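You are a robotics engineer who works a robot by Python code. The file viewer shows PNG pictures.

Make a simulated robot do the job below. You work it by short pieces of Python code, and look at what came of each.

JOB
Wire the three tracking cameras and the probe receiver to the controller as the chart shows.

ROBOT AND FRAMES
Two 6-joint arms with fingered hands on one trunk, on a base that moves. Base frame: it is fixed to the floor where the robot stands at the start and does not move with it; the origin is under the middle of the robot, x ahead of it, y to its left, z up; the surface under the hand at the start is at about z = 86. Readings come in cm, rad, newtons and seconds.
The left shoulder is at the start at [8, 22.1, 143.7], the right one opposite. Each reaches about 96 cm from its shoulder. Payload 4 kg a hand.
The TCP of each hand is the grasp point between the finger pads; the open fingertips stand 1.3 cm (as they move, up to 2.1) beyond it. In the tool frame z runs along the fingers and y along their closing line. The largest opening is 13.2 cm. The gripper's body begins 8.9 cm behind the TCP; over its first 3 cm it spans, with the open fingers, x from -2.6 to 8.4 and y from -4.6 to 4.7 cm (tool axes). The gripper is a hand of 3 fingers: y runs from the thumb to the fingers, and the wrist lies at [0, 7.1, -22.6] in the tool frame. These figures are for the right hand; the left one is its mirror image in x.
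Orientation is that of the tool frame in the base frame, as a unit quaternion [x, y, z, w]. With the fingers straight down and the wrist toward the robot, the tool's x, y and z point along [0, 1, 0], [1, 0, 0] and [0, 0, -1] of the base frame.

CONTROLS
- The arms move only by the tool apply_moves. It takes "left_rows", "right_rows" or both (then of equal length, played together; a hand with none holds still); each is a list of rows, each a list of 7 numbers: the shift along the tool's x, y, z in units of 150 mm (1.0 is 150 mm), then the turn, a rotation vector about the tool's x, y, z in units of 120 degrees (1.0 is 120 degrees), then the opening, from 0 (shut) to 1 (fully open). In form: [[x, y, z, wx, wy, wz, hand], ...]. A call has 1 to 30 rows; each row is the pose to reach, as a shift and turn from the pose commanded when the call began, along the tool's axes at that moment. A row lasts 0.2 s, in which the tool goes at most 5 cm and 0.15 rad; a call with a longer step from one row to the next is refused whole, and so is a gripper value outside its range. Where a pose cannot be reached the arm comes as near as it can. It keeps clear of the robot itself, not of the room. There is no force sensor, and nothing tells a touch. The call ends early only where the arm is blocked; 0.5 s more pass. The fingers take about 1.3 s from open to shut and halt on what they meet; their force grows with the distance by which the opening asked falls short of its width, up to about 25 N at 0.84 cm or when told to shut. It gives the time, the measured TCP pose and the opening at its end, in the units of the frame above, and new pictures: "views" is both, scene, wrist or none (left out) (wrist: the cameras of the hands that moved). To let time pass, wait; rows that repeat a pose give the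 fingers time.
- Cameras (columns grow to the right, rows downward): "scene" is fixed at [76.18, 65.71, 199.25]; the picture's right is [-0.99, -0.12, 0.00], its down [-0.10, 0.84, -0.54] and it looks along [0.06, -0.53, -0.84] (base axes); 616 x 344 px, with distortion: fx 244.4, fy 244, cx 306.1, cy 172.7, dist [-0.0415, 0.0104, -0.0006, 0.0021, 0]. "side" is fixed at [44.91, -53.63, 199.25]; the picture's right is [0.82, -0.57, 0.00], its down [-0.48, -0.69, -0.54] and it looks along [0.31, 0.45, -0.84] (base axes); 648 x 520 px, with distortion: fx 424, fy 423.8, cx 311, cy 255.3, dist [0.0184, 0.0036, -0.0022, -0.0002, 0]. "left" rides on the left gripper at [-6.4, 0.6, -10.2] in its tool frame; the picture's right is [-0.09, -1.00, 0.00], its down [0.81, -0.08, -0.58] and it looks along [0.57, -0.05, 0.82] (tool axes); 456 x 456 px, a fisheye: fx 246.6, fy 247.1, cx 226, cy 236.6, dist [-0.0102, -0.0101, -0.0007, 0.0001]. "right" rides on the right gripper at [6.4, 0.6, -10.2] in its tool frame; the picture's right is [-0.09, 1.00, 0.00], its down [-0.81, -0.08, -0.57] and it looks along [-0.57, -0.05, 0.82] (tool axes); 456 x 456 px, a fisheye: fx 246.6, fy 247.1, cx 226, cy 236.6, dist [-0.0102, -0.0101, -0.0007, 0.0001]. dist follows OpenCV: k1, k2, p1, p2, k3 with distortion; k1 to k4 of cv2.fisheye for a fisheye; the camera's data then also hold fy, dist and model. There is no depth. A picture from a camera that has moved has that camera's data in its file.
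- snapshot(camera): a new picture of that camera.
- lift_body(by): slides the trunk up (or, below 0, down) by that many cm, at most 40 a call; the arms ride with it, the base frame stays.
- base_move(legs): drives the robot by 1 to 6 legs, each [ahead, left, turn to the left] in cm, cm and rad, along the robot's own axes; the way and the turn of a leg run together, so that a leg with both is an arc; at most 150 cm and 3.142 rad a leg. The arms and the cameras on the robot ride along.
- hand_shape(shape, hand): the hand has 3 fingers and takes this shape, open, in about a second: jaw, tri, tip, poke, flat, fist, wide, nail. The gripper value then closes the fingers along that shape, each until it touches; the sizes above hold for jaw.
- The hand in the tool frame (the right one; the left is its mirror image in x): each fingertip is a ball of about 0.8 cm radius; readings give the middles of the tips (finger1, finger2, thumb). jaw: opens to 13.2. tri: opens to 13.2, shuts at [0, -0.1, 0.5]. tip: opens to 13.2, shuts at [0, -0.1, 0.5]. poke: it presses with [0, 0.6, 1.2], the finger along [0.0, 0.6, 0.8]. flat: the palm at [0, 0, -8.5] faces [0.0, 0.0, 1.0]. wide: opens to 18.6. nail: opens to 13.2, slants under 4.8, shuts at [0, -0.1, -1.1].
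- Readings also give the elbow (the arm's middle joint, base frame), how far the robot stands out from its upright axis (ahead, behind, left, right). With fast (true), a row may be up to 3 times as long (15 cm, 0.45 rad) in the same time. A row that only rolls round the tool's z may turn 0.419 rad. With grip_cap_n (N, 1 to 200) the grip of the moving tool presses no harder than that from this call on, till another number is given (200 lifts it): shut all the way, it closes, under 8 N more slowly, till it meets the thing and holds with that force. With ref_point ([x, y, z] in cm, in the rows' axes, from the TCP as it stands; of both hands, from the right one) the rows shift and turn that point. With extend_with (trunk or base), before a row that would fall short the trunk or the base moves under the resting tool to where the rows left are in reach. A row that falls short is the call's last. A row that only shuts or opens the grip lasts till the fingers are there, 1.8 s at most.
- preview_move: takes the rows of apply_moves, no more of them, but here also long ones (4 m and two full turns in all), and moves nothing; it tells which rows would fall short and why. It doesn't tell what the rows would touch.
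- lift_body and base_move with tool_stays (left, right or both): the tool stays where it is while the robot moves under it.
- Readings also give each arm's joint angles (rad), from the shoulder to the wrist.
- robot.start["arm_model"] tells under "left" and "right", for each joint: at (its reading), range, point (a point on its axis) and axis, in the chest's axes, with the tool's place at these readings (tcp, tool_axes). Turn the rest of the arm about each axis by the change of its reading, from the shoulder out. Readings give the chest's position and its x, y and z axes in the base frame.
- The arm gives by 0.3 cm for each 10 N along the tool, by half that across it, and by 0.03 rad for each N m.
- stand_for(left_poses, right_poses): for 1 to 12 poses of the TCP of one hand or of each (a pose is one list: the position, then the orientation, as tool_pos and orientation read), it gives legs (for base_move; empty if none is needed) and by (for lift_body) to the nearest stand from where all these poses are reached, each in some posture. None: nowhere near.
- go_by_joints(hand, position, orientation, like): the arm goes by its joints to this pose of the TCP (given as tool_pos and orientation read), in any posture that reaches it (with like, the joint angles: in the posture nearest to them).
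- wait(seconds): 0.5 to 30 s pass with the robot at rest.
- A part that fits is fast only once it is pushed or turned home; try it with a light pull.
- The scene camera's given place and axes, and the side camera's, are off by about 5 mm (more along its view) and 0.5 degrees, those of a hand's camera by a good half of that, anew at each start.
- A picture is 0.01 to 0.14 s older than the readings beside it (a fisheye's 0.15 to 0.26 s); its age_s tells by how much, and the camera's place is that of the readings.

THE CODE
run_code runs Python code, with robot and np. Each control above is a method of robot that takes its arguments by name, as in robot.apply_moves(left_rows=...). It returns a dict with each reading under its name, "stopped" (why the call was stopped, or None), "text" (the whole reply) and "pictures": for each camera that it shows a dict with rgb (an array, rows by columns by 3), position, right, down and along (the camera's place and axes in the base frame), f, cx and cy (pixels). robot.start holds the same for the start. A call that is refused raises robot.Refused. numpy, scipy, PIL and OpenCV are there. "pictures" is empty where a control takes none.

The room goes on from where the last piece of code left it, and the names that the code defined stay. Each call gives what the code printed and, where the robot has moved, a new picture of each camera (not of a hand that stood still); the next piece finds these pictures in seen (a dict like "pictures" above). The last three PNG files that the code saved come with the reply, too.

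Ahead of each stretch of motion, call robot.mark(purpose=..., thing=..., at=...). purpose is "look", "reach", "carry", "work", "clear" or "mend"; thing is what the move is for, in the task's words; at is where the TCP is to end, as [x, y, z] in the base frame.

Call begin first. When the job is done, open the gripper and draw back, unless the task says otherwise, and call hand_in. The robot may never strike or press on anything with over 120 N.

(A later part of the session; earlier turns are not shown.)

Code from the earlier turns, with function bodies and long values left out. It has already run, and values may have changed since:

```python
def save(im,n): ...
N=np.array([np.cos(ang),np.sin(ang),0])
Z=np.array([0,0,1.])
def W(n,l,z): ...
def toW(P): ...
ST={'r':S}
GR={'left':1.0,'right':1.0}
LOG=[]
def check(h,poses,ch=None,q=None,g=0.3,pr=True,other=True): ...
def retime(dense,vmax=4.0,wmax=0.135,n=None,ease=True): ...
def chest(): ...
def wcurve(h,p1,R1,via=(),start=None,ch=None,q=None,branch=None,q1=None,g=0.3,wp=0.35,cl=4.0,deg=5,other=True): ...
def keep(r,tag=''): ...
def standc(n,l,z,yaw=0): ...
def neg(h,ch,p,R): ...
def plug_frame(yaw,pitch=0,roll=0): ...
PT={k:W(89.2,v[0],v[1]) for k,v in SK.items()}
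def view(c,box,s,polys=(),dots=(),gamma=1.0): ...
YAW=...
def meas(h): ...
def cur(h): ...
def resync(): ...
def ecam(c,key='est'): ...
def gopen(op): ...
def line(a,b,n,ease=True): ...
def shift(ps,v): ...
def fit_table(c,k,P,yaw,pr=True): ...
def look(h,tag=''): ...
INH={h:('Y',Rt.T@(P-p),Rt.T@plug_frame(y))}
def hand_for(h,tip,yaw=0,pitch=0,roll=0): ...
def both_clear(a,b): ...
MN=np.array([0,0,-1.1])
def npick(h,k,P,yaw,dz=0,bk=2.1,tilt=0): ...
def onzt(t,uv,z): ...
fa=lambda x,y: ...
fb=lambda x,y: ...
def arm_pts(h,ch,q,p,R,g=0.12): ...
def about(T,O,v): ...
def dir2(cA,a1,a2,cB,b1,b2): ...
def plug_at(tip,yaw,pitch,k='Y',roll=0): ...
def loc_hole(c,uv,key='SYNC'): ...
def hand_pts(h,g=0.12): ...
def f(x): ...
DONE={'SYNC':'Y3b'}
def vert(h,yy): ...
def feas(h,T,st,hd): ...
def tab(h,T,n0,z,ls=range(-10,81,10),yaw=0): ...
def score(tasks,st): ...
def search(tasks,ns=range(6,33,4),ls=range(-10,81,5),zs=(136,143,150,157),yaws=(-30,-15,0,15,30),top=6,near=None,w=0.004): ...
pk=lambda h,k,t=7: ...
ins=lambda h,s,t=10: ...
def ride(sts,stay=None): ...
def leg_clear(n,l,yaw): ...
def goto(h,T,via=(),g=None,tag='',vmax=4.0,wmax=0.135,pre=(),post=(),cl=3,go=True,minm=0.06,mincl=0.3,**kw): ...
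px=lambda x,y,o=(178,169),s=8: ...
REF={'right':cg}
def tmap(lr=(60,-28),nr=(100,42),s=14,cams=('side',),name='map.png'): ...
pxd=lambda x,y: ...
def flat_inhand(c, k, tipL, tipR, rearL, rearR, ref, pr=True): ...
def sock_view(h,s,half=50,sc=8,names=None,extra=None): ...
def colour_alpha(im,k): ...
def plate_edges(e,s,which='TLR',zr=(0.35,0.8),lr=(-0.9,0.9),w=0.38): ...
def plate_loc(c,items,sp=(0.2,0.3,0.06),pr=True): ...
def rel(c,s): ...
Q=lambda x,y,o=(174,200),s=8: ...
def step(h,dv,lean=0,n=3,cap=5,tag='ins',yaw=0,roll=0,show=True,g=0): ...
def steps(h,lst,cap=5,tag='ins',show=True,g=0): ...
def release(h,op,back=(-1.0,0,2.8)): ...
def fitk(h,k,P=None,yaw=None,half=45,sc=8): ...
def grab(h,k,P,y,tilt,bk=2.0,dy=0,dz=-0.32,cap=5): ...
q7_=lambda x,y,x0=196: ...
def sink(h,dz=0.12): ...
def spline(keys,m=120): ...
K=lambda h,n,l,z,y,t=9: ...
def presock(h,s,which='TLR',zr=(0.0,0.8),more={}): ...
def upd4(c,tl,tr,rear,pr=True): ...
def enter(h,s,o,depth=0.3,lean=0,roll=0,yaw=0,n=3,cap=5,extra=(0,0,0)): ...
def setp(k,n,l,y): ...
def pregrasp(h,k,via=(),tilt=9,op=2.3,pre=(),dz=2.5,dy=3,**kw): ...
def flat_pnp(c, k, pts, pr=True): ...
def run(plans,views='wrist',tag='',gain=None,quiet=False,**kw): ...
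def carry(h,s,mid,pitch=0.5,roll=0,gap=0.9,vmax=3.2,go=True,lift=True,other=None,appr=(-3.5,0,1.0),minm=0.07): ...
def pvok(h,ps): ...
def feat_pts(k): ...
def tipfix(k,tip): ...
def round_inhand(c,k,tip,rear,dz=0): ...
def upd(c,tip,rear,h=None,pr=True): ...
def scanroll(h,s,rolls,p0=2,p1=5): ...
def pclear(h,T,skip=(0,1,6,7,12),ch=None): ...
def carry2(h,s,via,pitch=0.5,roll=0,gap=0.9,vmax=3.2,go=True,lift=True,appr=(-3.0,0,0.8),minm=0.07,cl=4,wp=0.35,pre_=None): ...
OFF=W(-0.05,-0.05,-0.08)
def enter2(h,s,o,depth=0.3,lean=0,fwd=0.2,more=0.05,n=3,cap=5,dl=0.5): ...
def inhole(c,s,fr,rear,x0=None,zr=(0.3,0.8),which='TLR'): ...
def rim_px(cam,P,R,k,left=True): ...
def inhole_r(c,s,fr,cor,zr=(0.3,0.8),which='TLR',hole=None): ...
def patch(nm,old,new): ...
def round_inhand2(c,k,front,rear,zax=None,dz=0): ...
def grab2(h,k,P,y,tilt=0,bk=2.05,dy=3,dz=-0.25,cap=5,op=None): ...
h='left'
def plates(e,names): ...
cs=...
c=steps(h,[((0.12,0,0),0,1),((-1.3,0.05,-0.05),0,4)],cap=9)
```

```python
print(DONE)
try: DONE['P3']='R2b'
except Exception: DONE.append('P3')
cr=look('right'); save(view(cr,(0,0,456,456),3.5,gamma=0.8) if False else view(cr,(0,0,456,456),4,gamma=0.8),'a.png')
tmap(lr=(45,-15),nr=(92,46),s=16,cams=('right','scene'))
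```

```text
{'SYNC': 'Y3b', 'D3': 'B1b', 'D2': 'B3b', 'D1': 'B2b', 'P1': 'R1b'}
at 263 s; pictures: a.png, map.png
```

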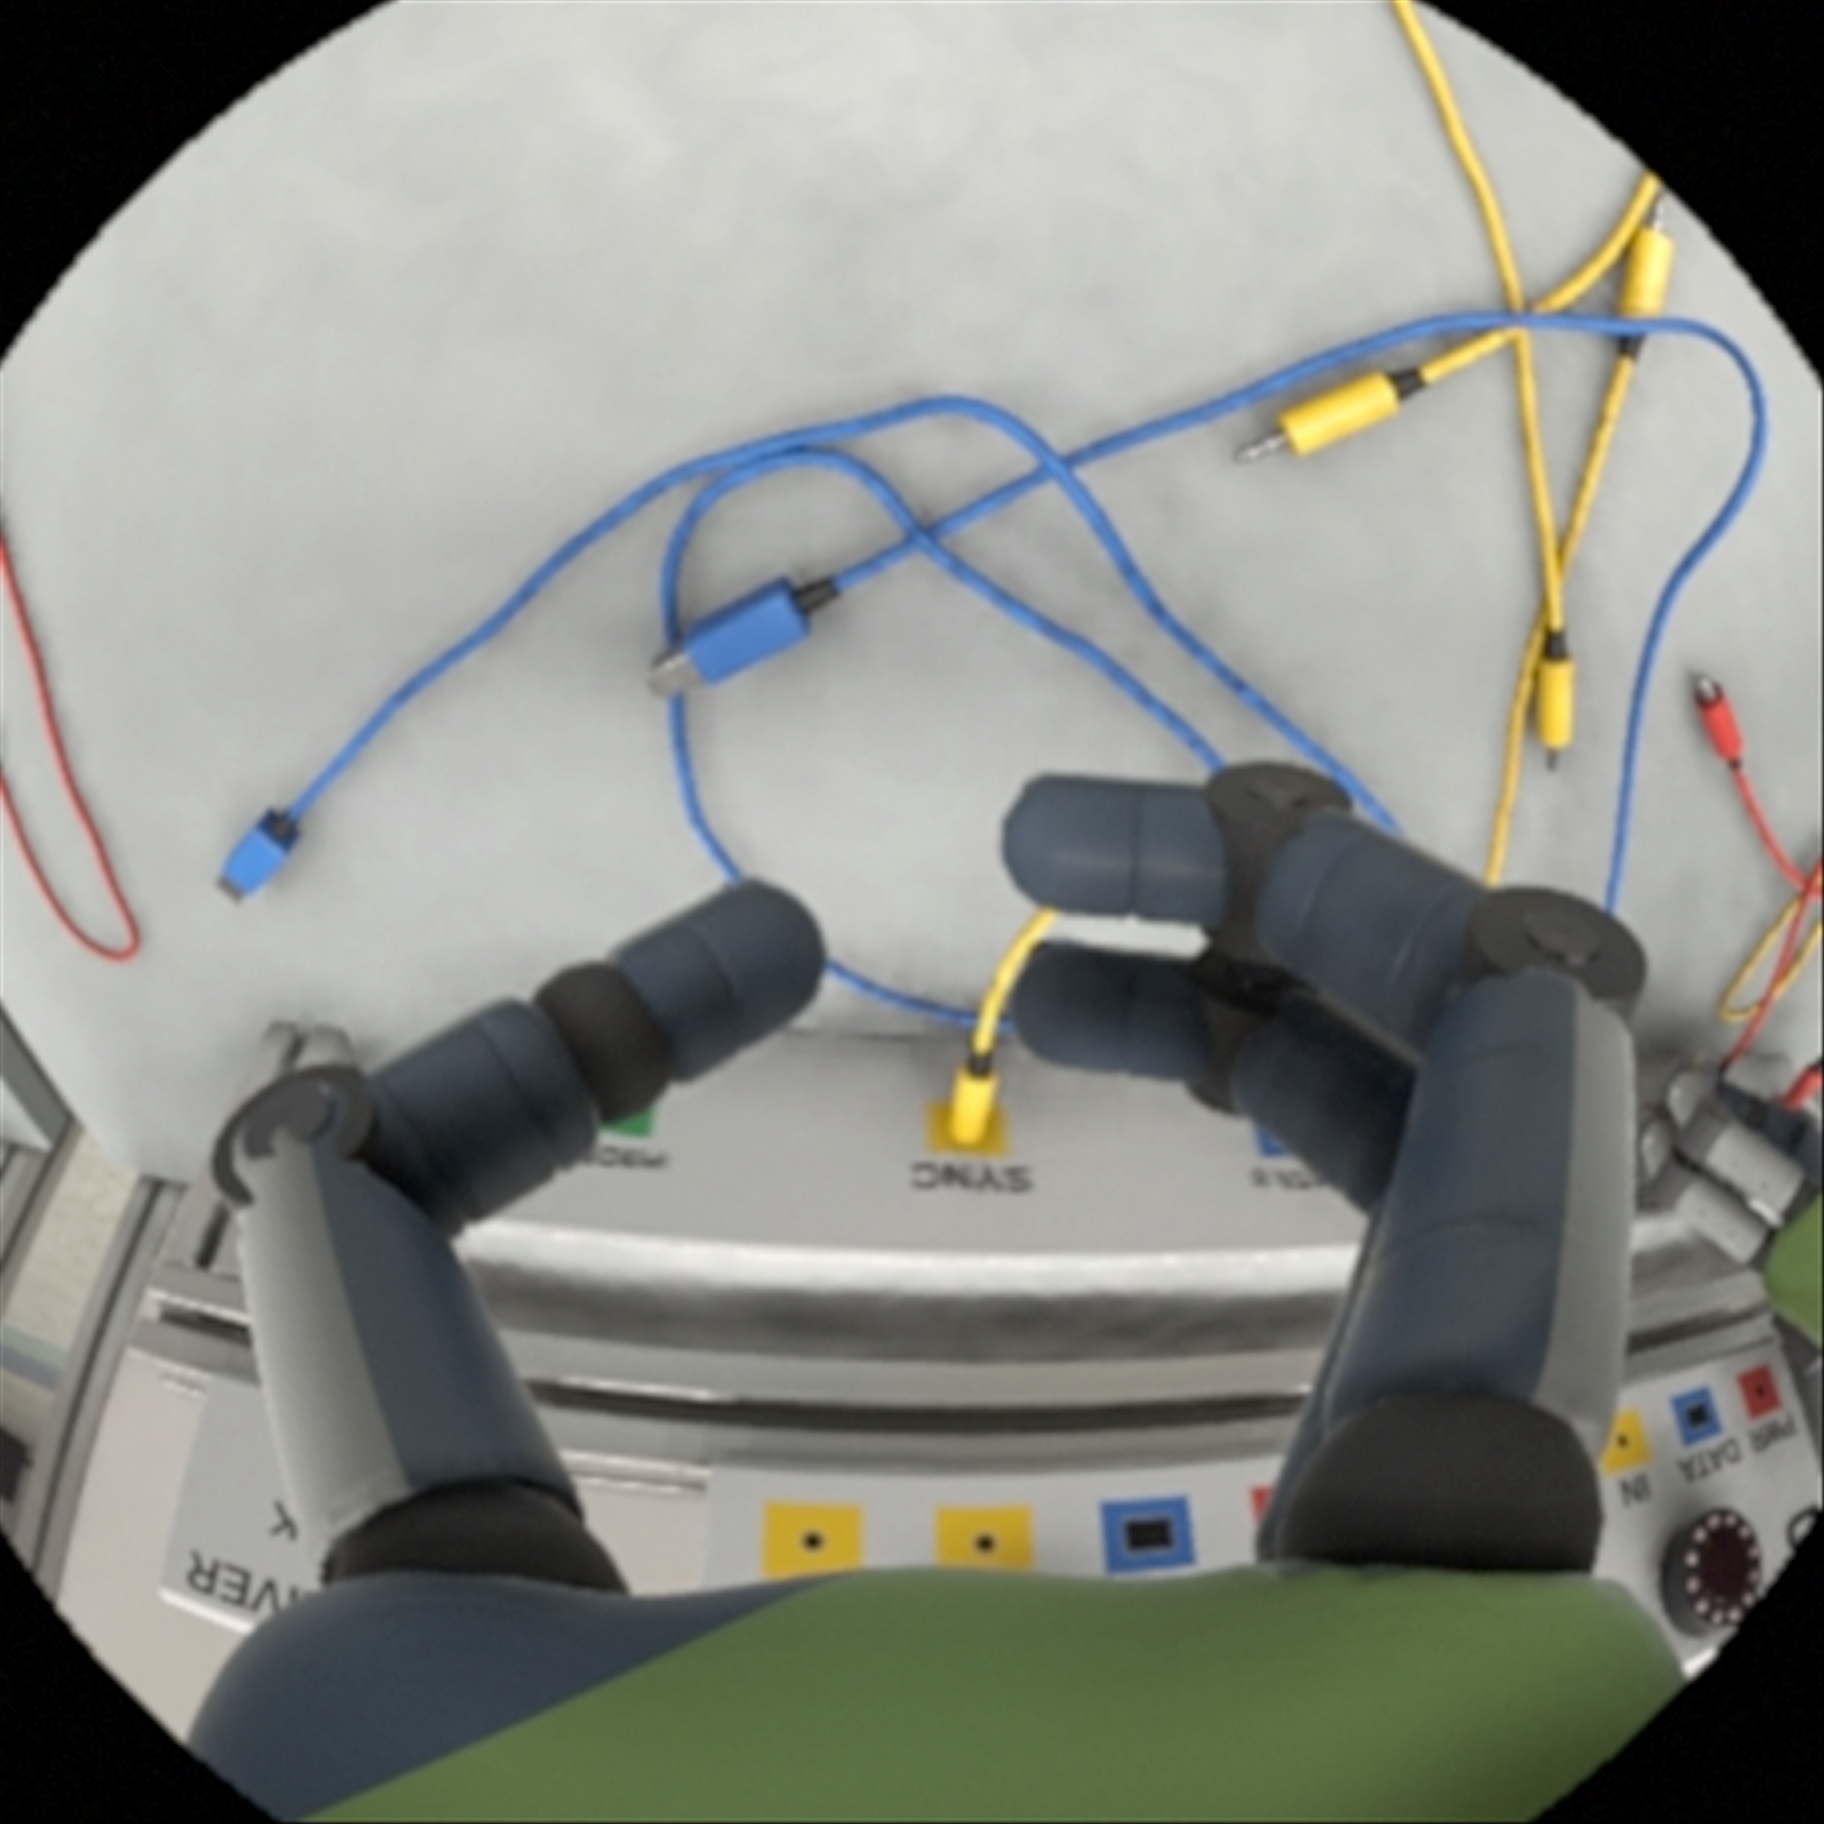

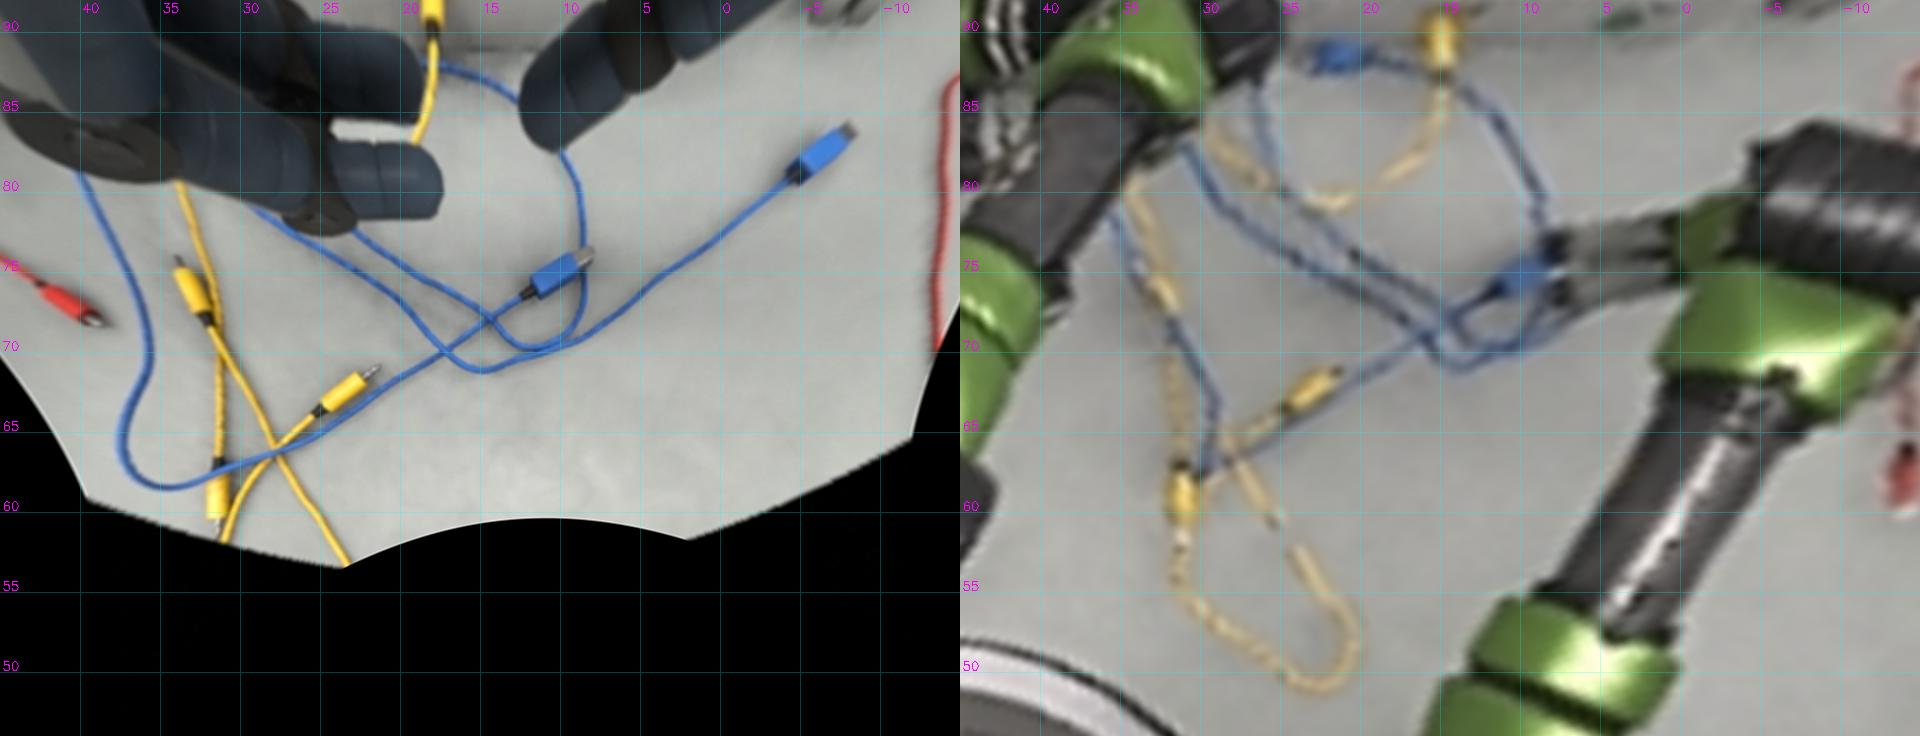

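```python
print(MN)
P_,r_=hand_pts('left',gopen(1.2)); print(np.c_[np.arange(len(r_)),P_.round(1),r_])
tmap(lr=(92,50),nr=(80,38),s=22,cams=('side','scene'))
```

```text
[ 0.   0.  -1.1]
[[  0.     1.2    1.5   -1.     0.8 ]
 [  1.     1.2    3.4   -1.8    0.85]
 [  2.     1.2    4.2   -3.3    0.95]
 [  3.     1.2    5.    -4.9    1.05]
 [  4.     1.2    3.9   -6.6    1.05]
 [  5.     1.2    2.9   -8.4    1.4 ]
 [  6.    -1.2    1.5   -1.     0.8 ]
 [  7.    -1.2    3.4   -1.8    0.85]
 [  8.    -1.2    4.2   -3.3    0.95]
 [  9.    -1.2    5.    -4.9    1.05]
 [ 10.    -1.2    3.9   -6.6    1.05]
 [ 11.    -1.2    2.9   -8.4    1.4 ]
 [ 12.     0.    -1.5   -1.2    0.87]
 [ 13.     0.    -3.2   -2.5    0.85]
 [ 14.     0.    -4.7   -3.5    1.  ]
 [ 15.     0.    -6.2   -4.5    1.1 ]
 [ 16.     0.    -4.6   -6.4    1.05]
 [ 17.     0.    -3.1   -8.3    1.4 ]
 [ 18.     0.    -2.4  -11.     2.8 ]
 [ 19.     0.     2.4  -11.     2.8 ]
 [ 20.    -6.4    0.6  -10.8    2.1 ]
 [ 21.    -3.5    0.6  -11.3    2.1 ]
 [ 22.     0.     0.5  -14.5    3.5 ]
 [ 23.     0.     2.9  -17.5    3.6 ]
 [ 24.     3.4   -0.6  -12.     0.9 ]
 [ 25.     3.4   -0.6  -13.     0.9 ]
 [ 26.     3.4    1.8  -12.     0.9 ]
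 [ 27.     3.4    1.8  -13.     0.9 ]
 [ 28.     0.     7.1  -22.6    5.8 ]]
at 263 s; pictures: map.png
```

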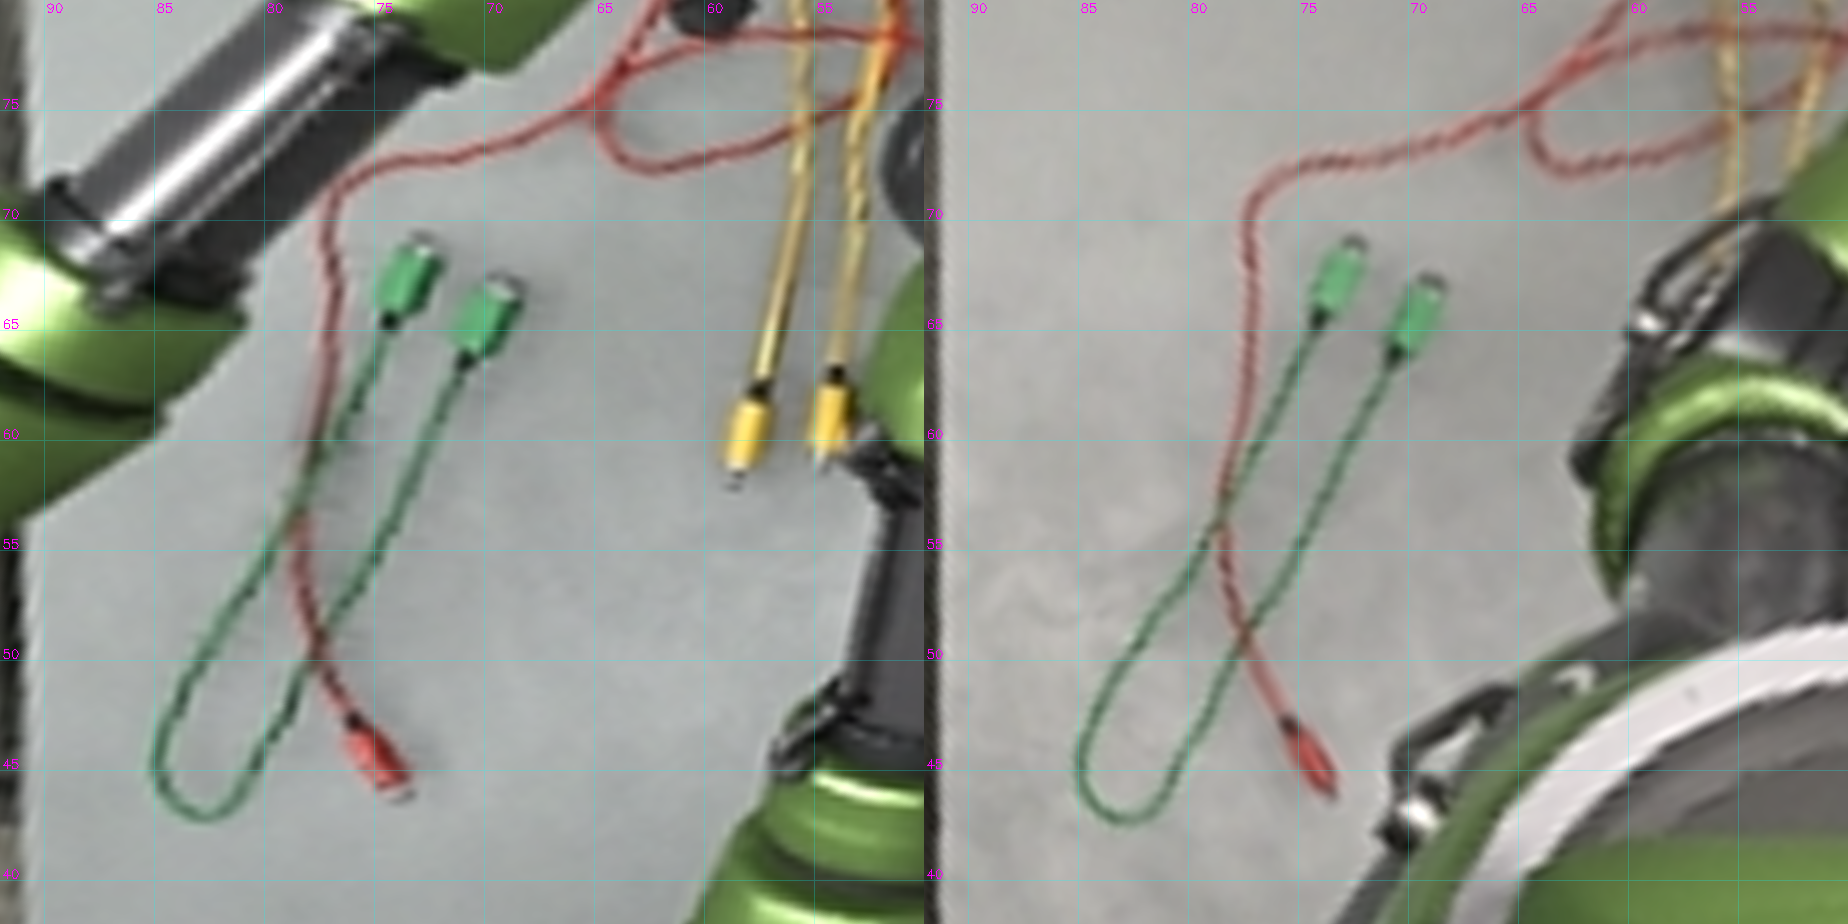

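```python
e=ecam(cr,'est')
for k,(n,l,y) in dict(B3a=(82.3,-6.2,-53),B2a=(74.8,10.3,-60)).items():
    setp(k,n,l,y); P,yy=fit_table(e,'B',PT[k]-OFF,y); setp(k,*toW(P+OFF)[:2],yy)
for k,T in (('pick B3a',pk('right','B3a',9)),('ADATA',ins('right','ADATA',10)),('BDATA',ins('right','BDATA',10)),('CDATA',ins('right','CDATA',10)),('pick B2a',pk('right','B2a',9))):
    print(k)
    for z in (130,137,144,150,157):
        print('  z',z,[ (l,round(float(feas('right',T,(32,l,z,0),0)[0]),2)) for l in (20,30,35,40,45,50,55)])
```

```text
plug moved by [-0.36  0.35] yaw -53.0 rms 0.167 490
plug moved by [-0.24  0.03] yaw -59.1 rms 0.183 743
pick B3a
  z 130 [(20, -0.48), (30, -0.34), (35, -0.26), (40, -0.18), (45, -0.1), (50, -0.02), (55, 0.06)]
  z 137 [(20, -0.34), (30, -0.2), (35, -0.12), (40, -0.05), (45, 0.03), (50, 0.11), (55, 0.19)]
  z 144 [(20, -0.18), (30, -0.05), (35, 0.02), (40, 0.1), (45, 0.18), (50, 0.26), (55, 0.35)]
  z 150 [(20, -0.03), (30, 0.1), (35, 0.17), (40, 0.24), (45, 0.32), (50, 0.41), (55, 0.4)]
  z 157 [(20, 0.18), (30, 0.29), (35, 0.36), (40, 0.44), (45, 0.32), (50, 0.12), (55, -1.0)]
ADATA
  z 130 [(20, -1.0), (30, -1.0), (35, -1.0), (40, -0.28), (45, -0.35), (50, -0.38), (55, -0.38)]
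  z 137 [(20, -1.0), (30, -1.0), (35, -1.0), (40, -0.17), (45, -0.25), (50, -0.29), (55, -0.3)]
  z 144 [(20, -1.0), (30, -1.0), (35, -1.0), (40, -0.01), (45, -0.12), (50, -0.17), (55, -0.19)]
  z 150 [(20, -1.0), (30, -1.0), (35, -1.0), (40, -1.0), (45, 0.01), (50, -0.05), (55, -0.07)]
  z 157 [(20, -1.0), (30, -1.0), (35, -1.0), (40, -1.0), (45, -1.0), (50, 0.13), (55, 0.08)]
BDATA
  z 130 [(20, -0.3), (30, -0.38), (35, -0.38), (40, -0.37), (45, -0.35), (50, -0.32), (55, -0.29)]
  z 137 [(20, -0.19), (30, -0.29), (35, -0.3), (40, -0.29), (45, -0.27), (50, -0.23), (55, -0.19)]
  z 144 [(20, -0.04), (30, -0.18), (35, -0.19), (40, -0.18), (45, -0.16), (50, -0.12), (55, -0.08)]
  z 150 [(20, -0.16), (30, -0.06), (35, -0.08), (40, -0.07), (45, -0.05), (50, -0.01), (55, 0.03)]
  z 157 [(20, -1.0), (30, 0.11), (35, 0.08), (40, 0.08), (45, 0.09), (50, 0.13), (55, 0.18)]
CDATA
  z 130 [(20, -0.37), (30, -0.32), (35, -0.28), (40, -0.24), (45, -0.2), (50, -0.15), (55, -0.1)]
  z 137 [(20, -0.29), (30, -0.23), (35, -0.19), (40, -0.14), (45, -0.08), (50, -0.03), (55, 0.03)]
  z 144 [(20, -0.18), (30, -0.11), (35, -0.07), (40, -0.01), (45, 0.05), (50, 0.11), (55, 0.18)]
  z 150 [(20, -0.07), (30, -0.01), (35, 0.04), (40, 0.1), (45, 0.17), (50, 0.24), (55, 0.31)]
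  z 157 [(20, 0.08), (30, 0.14), (35, 0.19), (40, 0.25), (45, 0.31), (50, 0.39), (55, 0.46)]
pick B2a
  z 130 [(20, -0.77), (30, -0.68), (35, -0.61), (40, -0.52), (45, -0.44), (50, -0.35), (55, -0.27)]
  z 137 [(20, -0.59), (30, -0.51), (35, -0.45), (40, -0.38), (45, -0.3), (50, -0.21), (55, -0.13)]
  z 144 [(20, -0.39), (30, -0.34), (35, -0.28), (40, -0.22), (45, -0.14), (50, -0.06), (55, 0.02)]
  z 150 [(20, -0.22), (30, -0.18), (35, -0.13), (40, -0.07), (45, 0.0), (50, 0.08), (55, 0.15)]
  z 157 [(20, 0.0), (30, 0.03), (35, 0.07), (40, 0.12), (45, 0.19), (50, 0.26), (55, 0.33)]
at 263 s; pictures: none, as the robot has not moved
```

```python
KN={'B':'blue data plug','R':'red power plug','Y':'yellow sync plug','G':'green probe plug'}
def dense(h,T,via=(),pre=(),g=0.15,cl=3,post=(),**kw):
    ch=chest(); T0=cur(h); d=[]
    for Tn in pre: d+=line(T0,Tn,8,False); T0=Tn
    Te=post[0] if len(post) else T
    d+=wcurve(h,*Te,via=via,start=T0 if len(pre) else None,q1=neg(h,ch,*Te),g=g,cl=cl,other=False,**kw)
    if len(post): d+=line(Te,T,10,False)
    return [cur(h)]+d
def duo(dl,dr,gl=None,gr=None,vmax=4.0,go=True,tag='',lagl=0,lagr=0,minm=0.05,**kw):
    a,b=retime(dl,vmax),retime(dr,vmax); n=max(len(a)+lagl,len(b)+lagr); a=[dl[0]]*lagl+retime(dl,vmax,n=n-lagl); b=[dr[0]]*lagr+retime(dr,vmax,n=n-lagr)
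    A=check('left',a,g=max(GR['left'],gl or 0),other=False); B=check('right',b,g=max(GR['right'],gr or 0),other=False); bc=both_clear(a,b) if A and B else None; print('between',bc)
    ok=A and B and all(d['marg']>minm and d['jstep']<0.4 for d in(A,B)) and np.ravel(bc)[0]>1.5
    if not(ok and go): print('NOT RUN'); print([toW(p[0]).round(0).tolist() for p in a[::2]]); print([toW(p[0]).round(0).tolist() for p in b[::2]]); return a,b
    gg=lambda h,g:None if g is None else (np.linspace(GR[h],g,n+1)[1:] if abs(g-GR[h])>0.15 else g)
    return run({'left':(a,gg('left',gl)),'right':(b,gg('right',gr))},tag=tag,**kw)
def prepose(h,k,tilt=9,dz=2.5,dy=3,bk=2.0):
    T=shift(npick(h,k[0],PT[k],YAW[k],dz,bk,tilt),-OFF); return about(T,T[0],Z*dy*(1 if h=='right' else -1))
print(toW(chest()[0]))
for z in (150,152,153.5,155): print(z,feas('right',pk('right','B3a',9),(32,55,z,0),0))
Tl=K('left',57,84,103,-5,9); print(pclear('left',Tl),feas('left',shift(Tl,Z*4),(32,55,157.5,0),0))
T0=cur('left'); dl=dense('left',Tl,via=[W(72,62,103)],pre=[shift(T0,W(-0.8,0,1.3)),shift(T0,W(-3,0,3.2))]); dr=dense('right',prepose('right','B3a'))
a,b=duo(dl,dr,gl=gopen(2.0),gr=gopen(2.3),go=False)
```

```text
[ 33.13524959  54.48809979 153.51      ]
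150 (np.float64(0.3958394376932494), array([ 0.6092863 ,  0.51605491,  0.84583944, -0.7104882 , -1.49982741,
       -1.09512019]))
152 (np.float64(0.27584651170390345), array([ 0.60939832,  0.55023604,  0.72584651, -0.71634236, -1.43485243,
       -1.03875522]))
153.5 (np.float64(0.16048093374028322), array([ 0.60948235,  0.58854724,  0.61048093, -0.72482667, -1.37688536,
       -0.98728257]))
155 (np.float64(-0.009719838476778542), array([ 0.60956639,  0.65352124,  0.44028016, -0.74157949, -1.29860998,
       -0.91498105]))
(32.1, 1, 26, 0.13) (np.float64(0.11760297560943345), array([ 0.02004901, -0.7174738 ,  2.44802702, -0.67744396, -1.50865746,
       -1.6566238 ]))
left {'n': 16, 'marg': np.float64(0.13), 'at': 15, 'jstep': np.float64(0.18), 'clear': (1.2, 1, 24), 'cat': 0, 'other': None, 'qend': [0.05, -0.72, 2.44, -0.67, -1.47, -1.68]}
right {'n': 16, 'marg': np.float64(0.53), 'at': 0, 'jstep': np.float64(0.14), 'clear': (-0.7, 2, 36), 'cat': 15, 'other': None, 'qend': [0.61, 0.5, 0.84, -0.72, -1.45, -1.11]}
between 14.1
NOT RUN
[[86.0, 48.0, 90.0], [82.0, 50.0, 94.0], [78.0, 55.0, 97.0], [74.0, 61.0, 99.0], [70.0, 67.0, 99.0], [66.0, 74.0, 99.0], [62.0, 80.0, 99.0], [58.0, 83.0, 101.0]]
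[[72.0, 14.0, 99.0], [73.0, 11.0, 98.0], [75.0, 9.0, 96.0], [76.0, 6.0, 95.0], [77.0, 3.0, 93.0], [79.0, 0.0, 92.0], [80.0, -3.0, 90.0], [81.0, -5.0, 89.0]]
at 263 s; pictures: none, as the robot has not moved
```

```python
for t,dy in ((10,3),(10,12),(10,17),(10,20),(12,15)):
    T=npick('right','B',PT['B3a'],YAW['B3a'],-0.32+1.2*np.sin(np.radians(t)),2.0,t); T=about(T,T[0],Z*dy); print(t,dy,pclear('right',T))
Tl=K('left',66,90,100,-10,9)
dl=dense('left',Tl,via=[W(76,64,101)],pre=[shift(T0,W(-0.8,0,1.3)),shift(T0,W(-3,0,3.2))]); dr=dense('right',prepose('right','B3a',10,2.5,17))
a,b=duo(dl,dr,gl=gopen(2.0),gr=gopen(2.9),go=False)
```

```text
10 3 (-0.3, 2, 36, 0.39)
10 12 (0.9, 2, 36, 0.49)
10 17 (1.5, 2, 36, 0.54)
10 20 (1.9, 2, 36, 0.56)
12 15 (1.9, 2, 36, 0.56)
left {'n': 16, 'marg': np.float64(0.18), 'at': 5, 'jstep': np.float64(0.18), 'clear': (1.2, 1, 24), 'cat': 0, 'other': None, 'qend': [0.32, -0.43, 2.21, -0.55, -1.32, -2.0]}
right {'n': 16, 'marg': np.float64(0.53), 'at': 0, 'jstep': np.float64(0.11), 'clear': (1.4, 2, 36), 'cat': 15, 'other': None, 'qend': [0.62, 0.41, 0.98, -0.73, -1.31, -1.33]}
between 14.1
NOT RUN
[[86.0, 48.0, 90.0], [83.0, 51.0, 94.0], [80.0, 57.0, 96.0], [77.0, 63.0, 98.0], [74.0, 70.0, 99.0], [72.0, 77.0, 99.0], [70.0, 84.0, 98.0], [67.0, 89.0, 98.0]]
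[[72.0, 14.0, 99.0], [73.0, 11.0, 98.0], [75.0, 9.0, 96.0], [76.0, 6.0, 95.0], [78.0, 3.0, 93.0], [79.0, 0.0, 92.0], [80.0, -3.0, 90.0], [81.0, -5.0, 89.0]]
at 263 s; pictures: none, as the robot has not moved
```

```python
up=release('left',2.0,back=(-1.5,0,2.8))
T0=cur('left'); dl=dense('left',Tl,via=[W(76,64,101)],pre=[shift(T0,W(-0.8,0,1.3)),shift(T0,W(-3,0,3.2))]); Tr=prepose('right','B3a',10,2.5,12); dr=dense('right',Tr)
robot.mark(purpose='reach',thing='blue data plug',at=Tr[0].tolist())
r=duo(dl,dr,gl=gopen(2.0),gr=gopen(2.7),tag='preB3a')
h='right'; P,y=fitk(h,'B3a')
```

```text
left W [86.95 48.56 89.36] err [-0.01  0.22 -0.01] [0.3 0.1 0.1] open 2.17  t 263.8
left {'n': 15, 'marg': np.float64(0.18), 'at': 5, 'jstep': np.float64(0.19), 'clear': (1.3, 1, 24), 'cat': 0, 'other': None, 'qend': [0.32, -0.42, 2.2, -0.55, -1.32, -2.0]}
right {'n': 15, 'marg': np.float64(0.54), 'at': 0, 'jstep': np.float64(0.13), 'clear': (0.7, 2, 36), 'cat': 14, 'other': None, 'qend': [0.61, 0.45, 0.92, -0.74, -1.36, -1.24]}
between 14.0
!! ["left hand out of reach, approached as far as the arm can: row 15 (row 15: the arm would meet the robot's body; short by 0.6 cm and 0.017 rad)"]
left W [66.48 89.71 98.72] err [ 0.31 -0.26 -0.2 ] [-0.1  0.7  0. ] open 2.18  t 268.2
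right W [81.49 -5.31 88.61] err [-0.23  0.13  0.07] [0.1 0.3 0.1] open 2.78  t 268.2
plug moved by [0.03 0.  ] yaw -51.4 rms 0.201 1193
crop origin 184 166 scale 8
at 268 s; pictures: scene, right, left, side, d1.png
```

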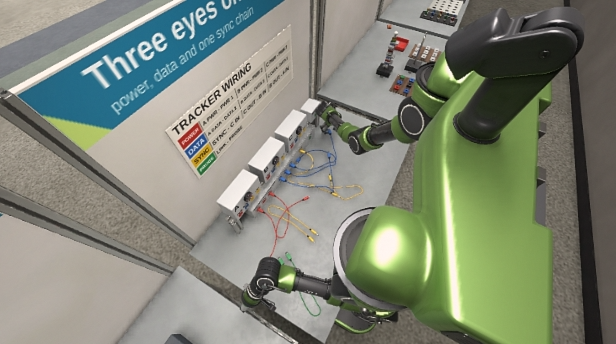

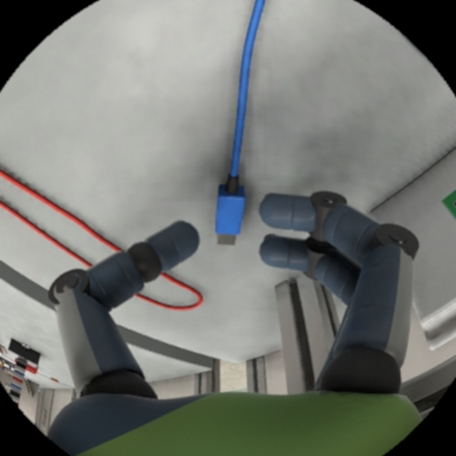

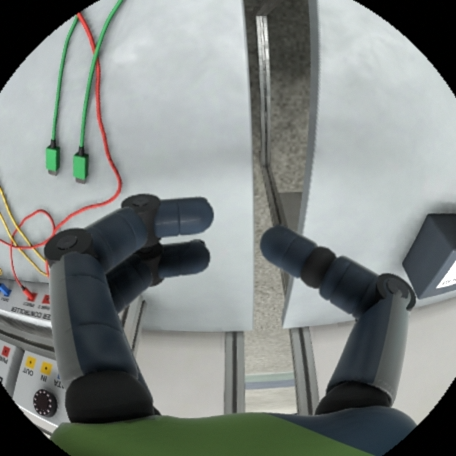

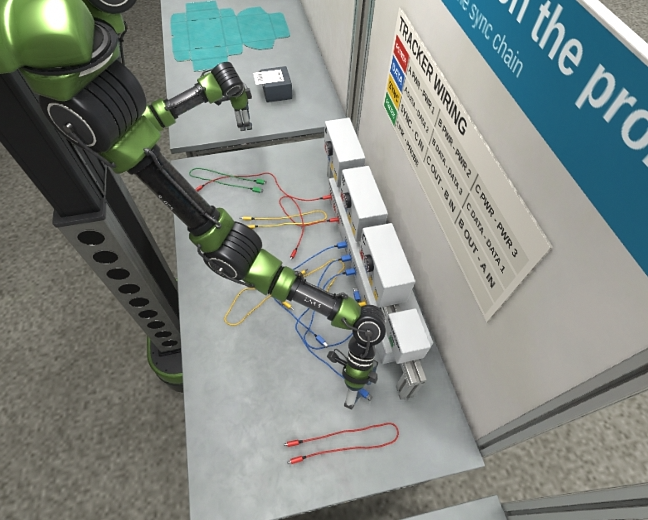

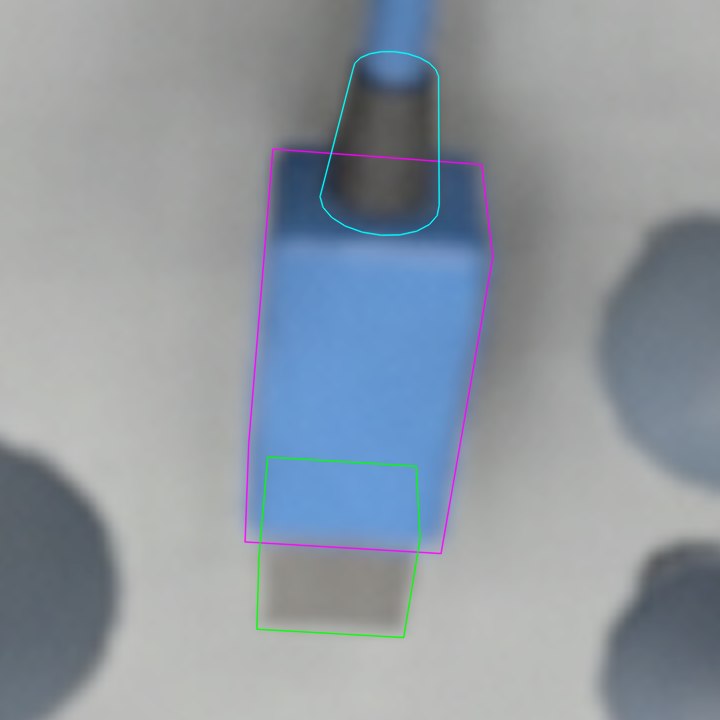

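```python
cg=grab(h,'B3a',P,y,10,bk=2.1,dy=11)
```

```text
0.68
right W [81.84 -5.49 85.97] err [ 0.17 -0.13  0.12] [-0.  -0.4 -0.5] open 2.77  t 269.4
right W [81.79 -5.36 85.92] err [0.12 0.   0.08] [-0.  -0.3 -0.4] open 1.0 [[1.26, 1.46, -1.11], [-1.21, 1.32, -1.07], [0.02, -1.46, -1.05]] t 270.3
at 270 s; pictures: scene, right, side, d1.png
```

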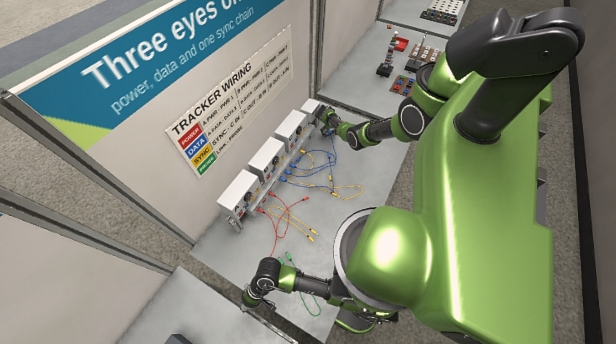

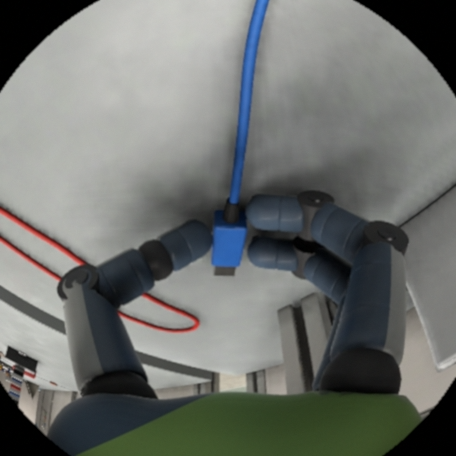

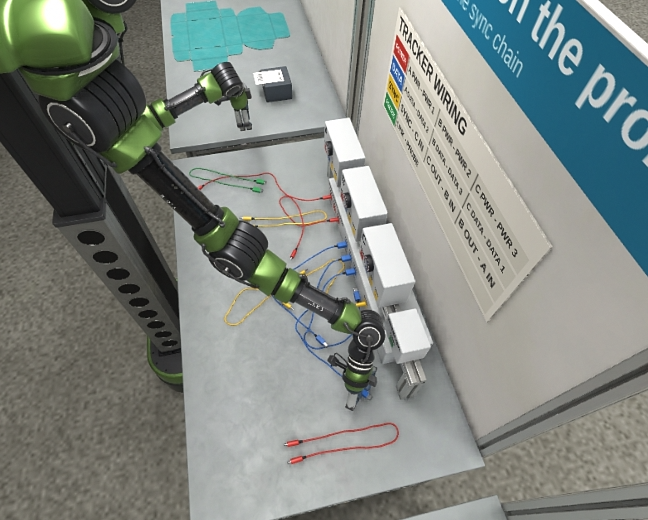

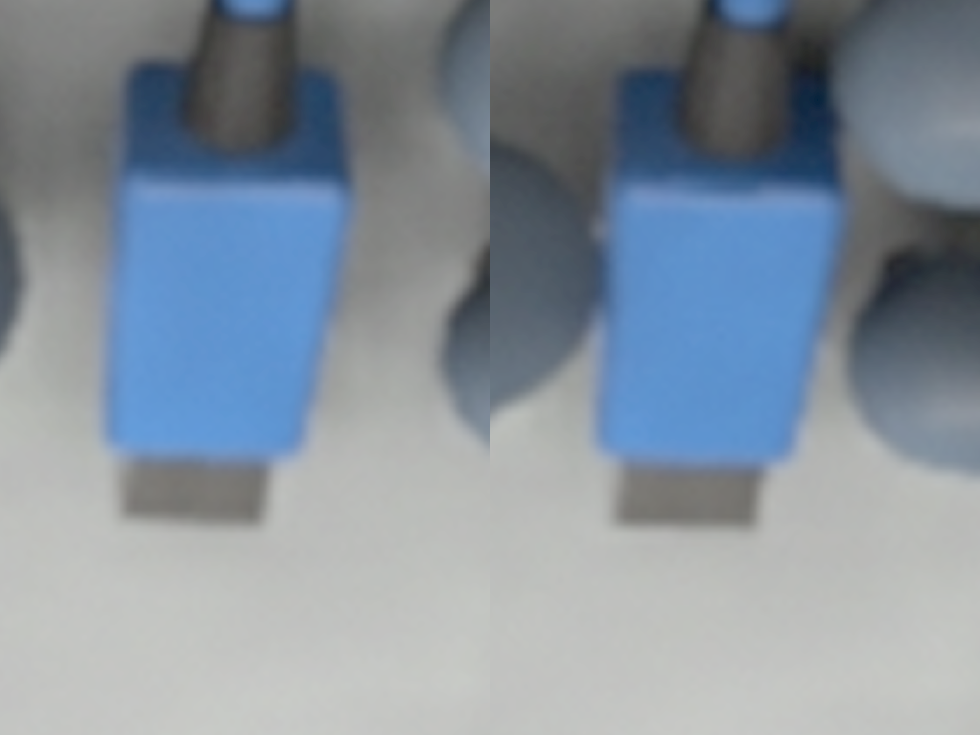

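```python
INH[h]=flat_inhand(cg,'B',q7_(615,525),q7_(757,527),q7_(612,190),q7_(840,193),cg)
print(INH[h][1].round(2))
old=[x for x in LOG if x.get('name')=='right' and x.get('tag')=='shut'][-7:]
save(np.hstack([view(x,(190,190,275,300),3,gamma=0.6) for x in old]),'a.png')
```

```text
len 3.66 tipw 1.1 w 1.41 skew -1.8 -2.5 tip in tool [-2.83 -0.52 -0.27] dir [-0.97  -0.168  0.175]
[-0.47 -0.11 -0.69]
at 270 s; pictures: a.png
```

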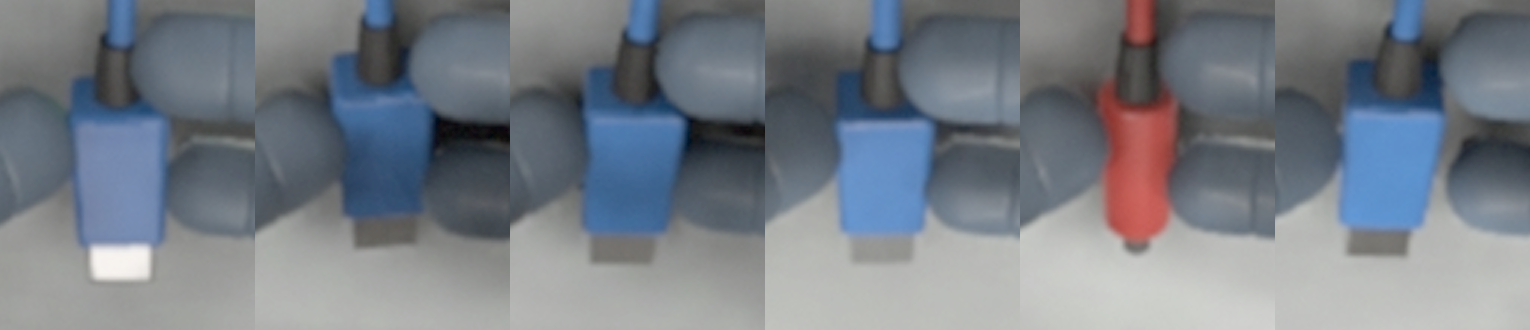

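```python
T0=cur(h); d=plug_frame(-45)[:,0]; T1=shift(T0,-0.25*d+Z*0.05)
r=run({h:([T1,T1,T1],0)},tag='shut',grip_cap_n=5); cg=ST[h]; REF[h]=cg
save(np.hstack([view(x,(196,200,266,305),7,gamma=0.6) for x in (cg,)]),'d1.png')
```

```text
right W [81.66 -5.23 85.92] err [ 0.16 -0.05  0.02] [ 0.1 -0.3 -0.5] open 1.11 [[1.22, 1.39, -1.06], [-1.23, 1.27, -1.05], [0.05, -1.42, -1.16]] t 271.2
at 271 s; pictures: scene, side, d1.png
```

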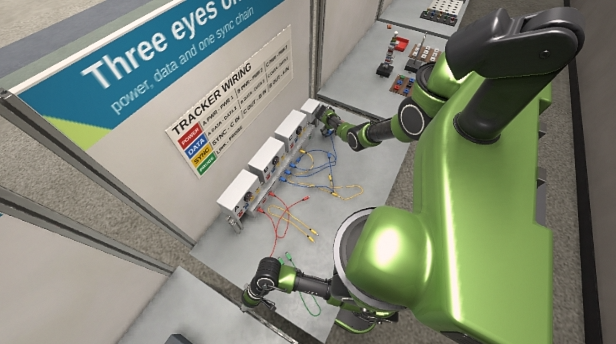

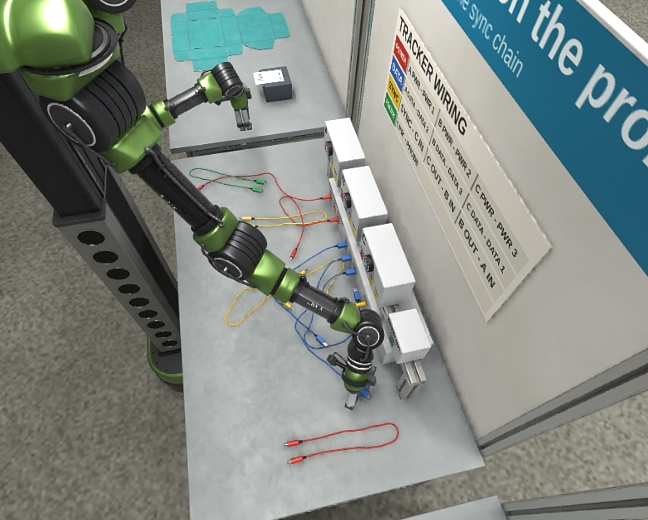

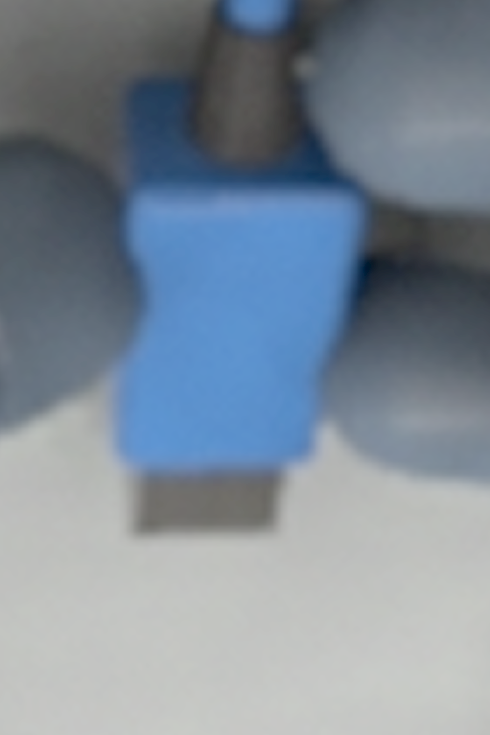

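```python
INH[h]=flat_inhand(cg,'B',q7_(134,533),q7_(275,531),q7_(127,196),q7_(362,198),cg); print(INH[h][1].round(2))
ch2=standc(32,55,157.5,0); chn=chest(); print(toW(chn[0]),toW(ch2[0]))
ch2=(chn[0]+Z*4,chn[1])
for p in (0,2,4):
    print(p,pclear(h,hand_for(h,PT['ADATA'],0,p,0),ch=ch2),pclear(h,hand_for(h,PT['ADATA']+N*1.08,0,p,0),ch=ch2),pclear(h,hand_for(h,PT['ADATA']+N*1.08,0,p,0)))
for n,l,z,y,t in ((76,5,100,-30,15),(74,15,110,-25,25),(74,30,115,-15,30),(74,45,115,-5,30),(74,30,120,-15,40),(78,58,108,5,20)):
    print((n,l,z,y,t),pclear(h,K(h,n,l,z,y,t),ch=ch2),pclear(h,K(h,n,l,z,y,t)))
```

```text
len 3.69 tipw 1.1 w 1.45 skew -4.2 -2.5 tip in tool [-2.91 -0.46 -0.26] dir [-0.971 -0.164  0.174]
[-0.55 -0.06 -0.69]
[ 32.8237038   54.64119852 153.55      ] [ 32.9   55.   157.12]
0 (0.5, 6, 14, 0.16) (-0.4, 6, 17, 0.18) (-0.4, 6, 17, 0.09)
2 (0.6, 6, 14, 0.17) (-0.2, 6, 16, 0.19) (-0.2, 6, 16, 0.1)
4 (0.7, 6, 14, 0.19) (-0.0, 6, 16, 0.21) (-0.0, 6, 16, 0.12)
(76, 5, 100, -30, 15) (9.7, 1, 9, 0.52) (9.7, 1, 9, 0.43)
(74, 15, 110, -25, 25) (11.0, 4, 8, 0.36) (11.0, 4, 8, 0.27)
(74, 30, 115, -15, 30) (14.1, 5, 8, 0.11) (14.1, 5, 8, 0.02)
(74, 45, 115, -5, 30) (14.7, 5, 13, -0.09) (14.7, 5, 13, -0.16)
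(74, 30, 120, -15, 40) (17.1, 5, 8, 0.12) (17.1, 5, 8, 0.04)
(78, 58, 108, 5, 20) (8.6, 6, 8, -0.03) (8.6, 6, 8, -0.1)
at 271 s; pictures: none, as the robot has not moved
```

```python
robot.mark(purpose='carry',thing='blue data plug to A DATA',at=(cur(h)[0]+Z*3.9).tolist())
r=keep(robot.lift_body(by=3.9)); resync(); print(r['text'][:200]); print(toW(chest()[0]),r['right_opening'])
c=look(h); c['meas']=meas(h)
save(np.hstack([view(x,(196,200,266,305),7,gamma=0.6) for x in (cg,c)]),'d1.png')
mid=[K(h,79,-1,96,-35,13),K(h,74,12,109,-25,28),K(h,74,30,117,-13,42),K(h,76,48,114,0,42),K(h,80,60,106.5,8,27)]
carry(h,'ADATA',mid,pitch=3,roll=0,gap=0.9,go=False,lift=False,appr=(-2.5,-0.4,0.6))
```

```text
time_s: 272.5
left_tool_pos: [95.78, 57.63, 102.54]
left_orientation: [0.958, -0.277, 0.069, 0.022]
left_opening: 2.18
left_shape: nail
left_fingertips: [[-1.17, 1.92, -1.1], [1.19, 1.93, -1.14], [-0.
[ 32.81990387  54.65044841 157.25      ] 1.07
right {'n': 31, 'marg': np.float64(0.09), 'at': 21, 'jstep': np.float64(0.21), 'clear': (1.3, 6, 14), 'cat': 30, 'other': np.float64(5.9), 'qend': [-0.76, 0.44, 1.21, -0.72, -1.85, -1.02]}
at face (0.6, 6, 14, 0.17) lean 13.0
NOT RUN [([81.0, -5.0, 90.0], 0.7), ([79.0, -2.0, 94.0], 0.61), ([77.0, 2.0, 99.0], 0.55), ([76.0, 6.0, 103.0], 0.52), ([75.0, 11.0, 107.0], 0.47), ([74.0, 16.0, 111.0], 0.31), ([74.0, 21.0, 114.0], 0.21), ([74.0, 27.0, 116.0], 0.16), ([75.0, 33.0, 116.0], 0.18), ([76.0, 39.0, 116.0], 0.13), ([76.0, 45.0, 114.0], 0.09), ([77.0, 51.0, 112.0], 0.1), ([79.0, 56.0, 109.0], 0.12), ([81.0, 60.0, 105.0], 0.11), ([83.0, 63.0, 103.0], 0.09), ([86.0, 63.0, 102.0], 0.16)]
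at 273 s; pictures: scene, right, left, side, d1.png
```

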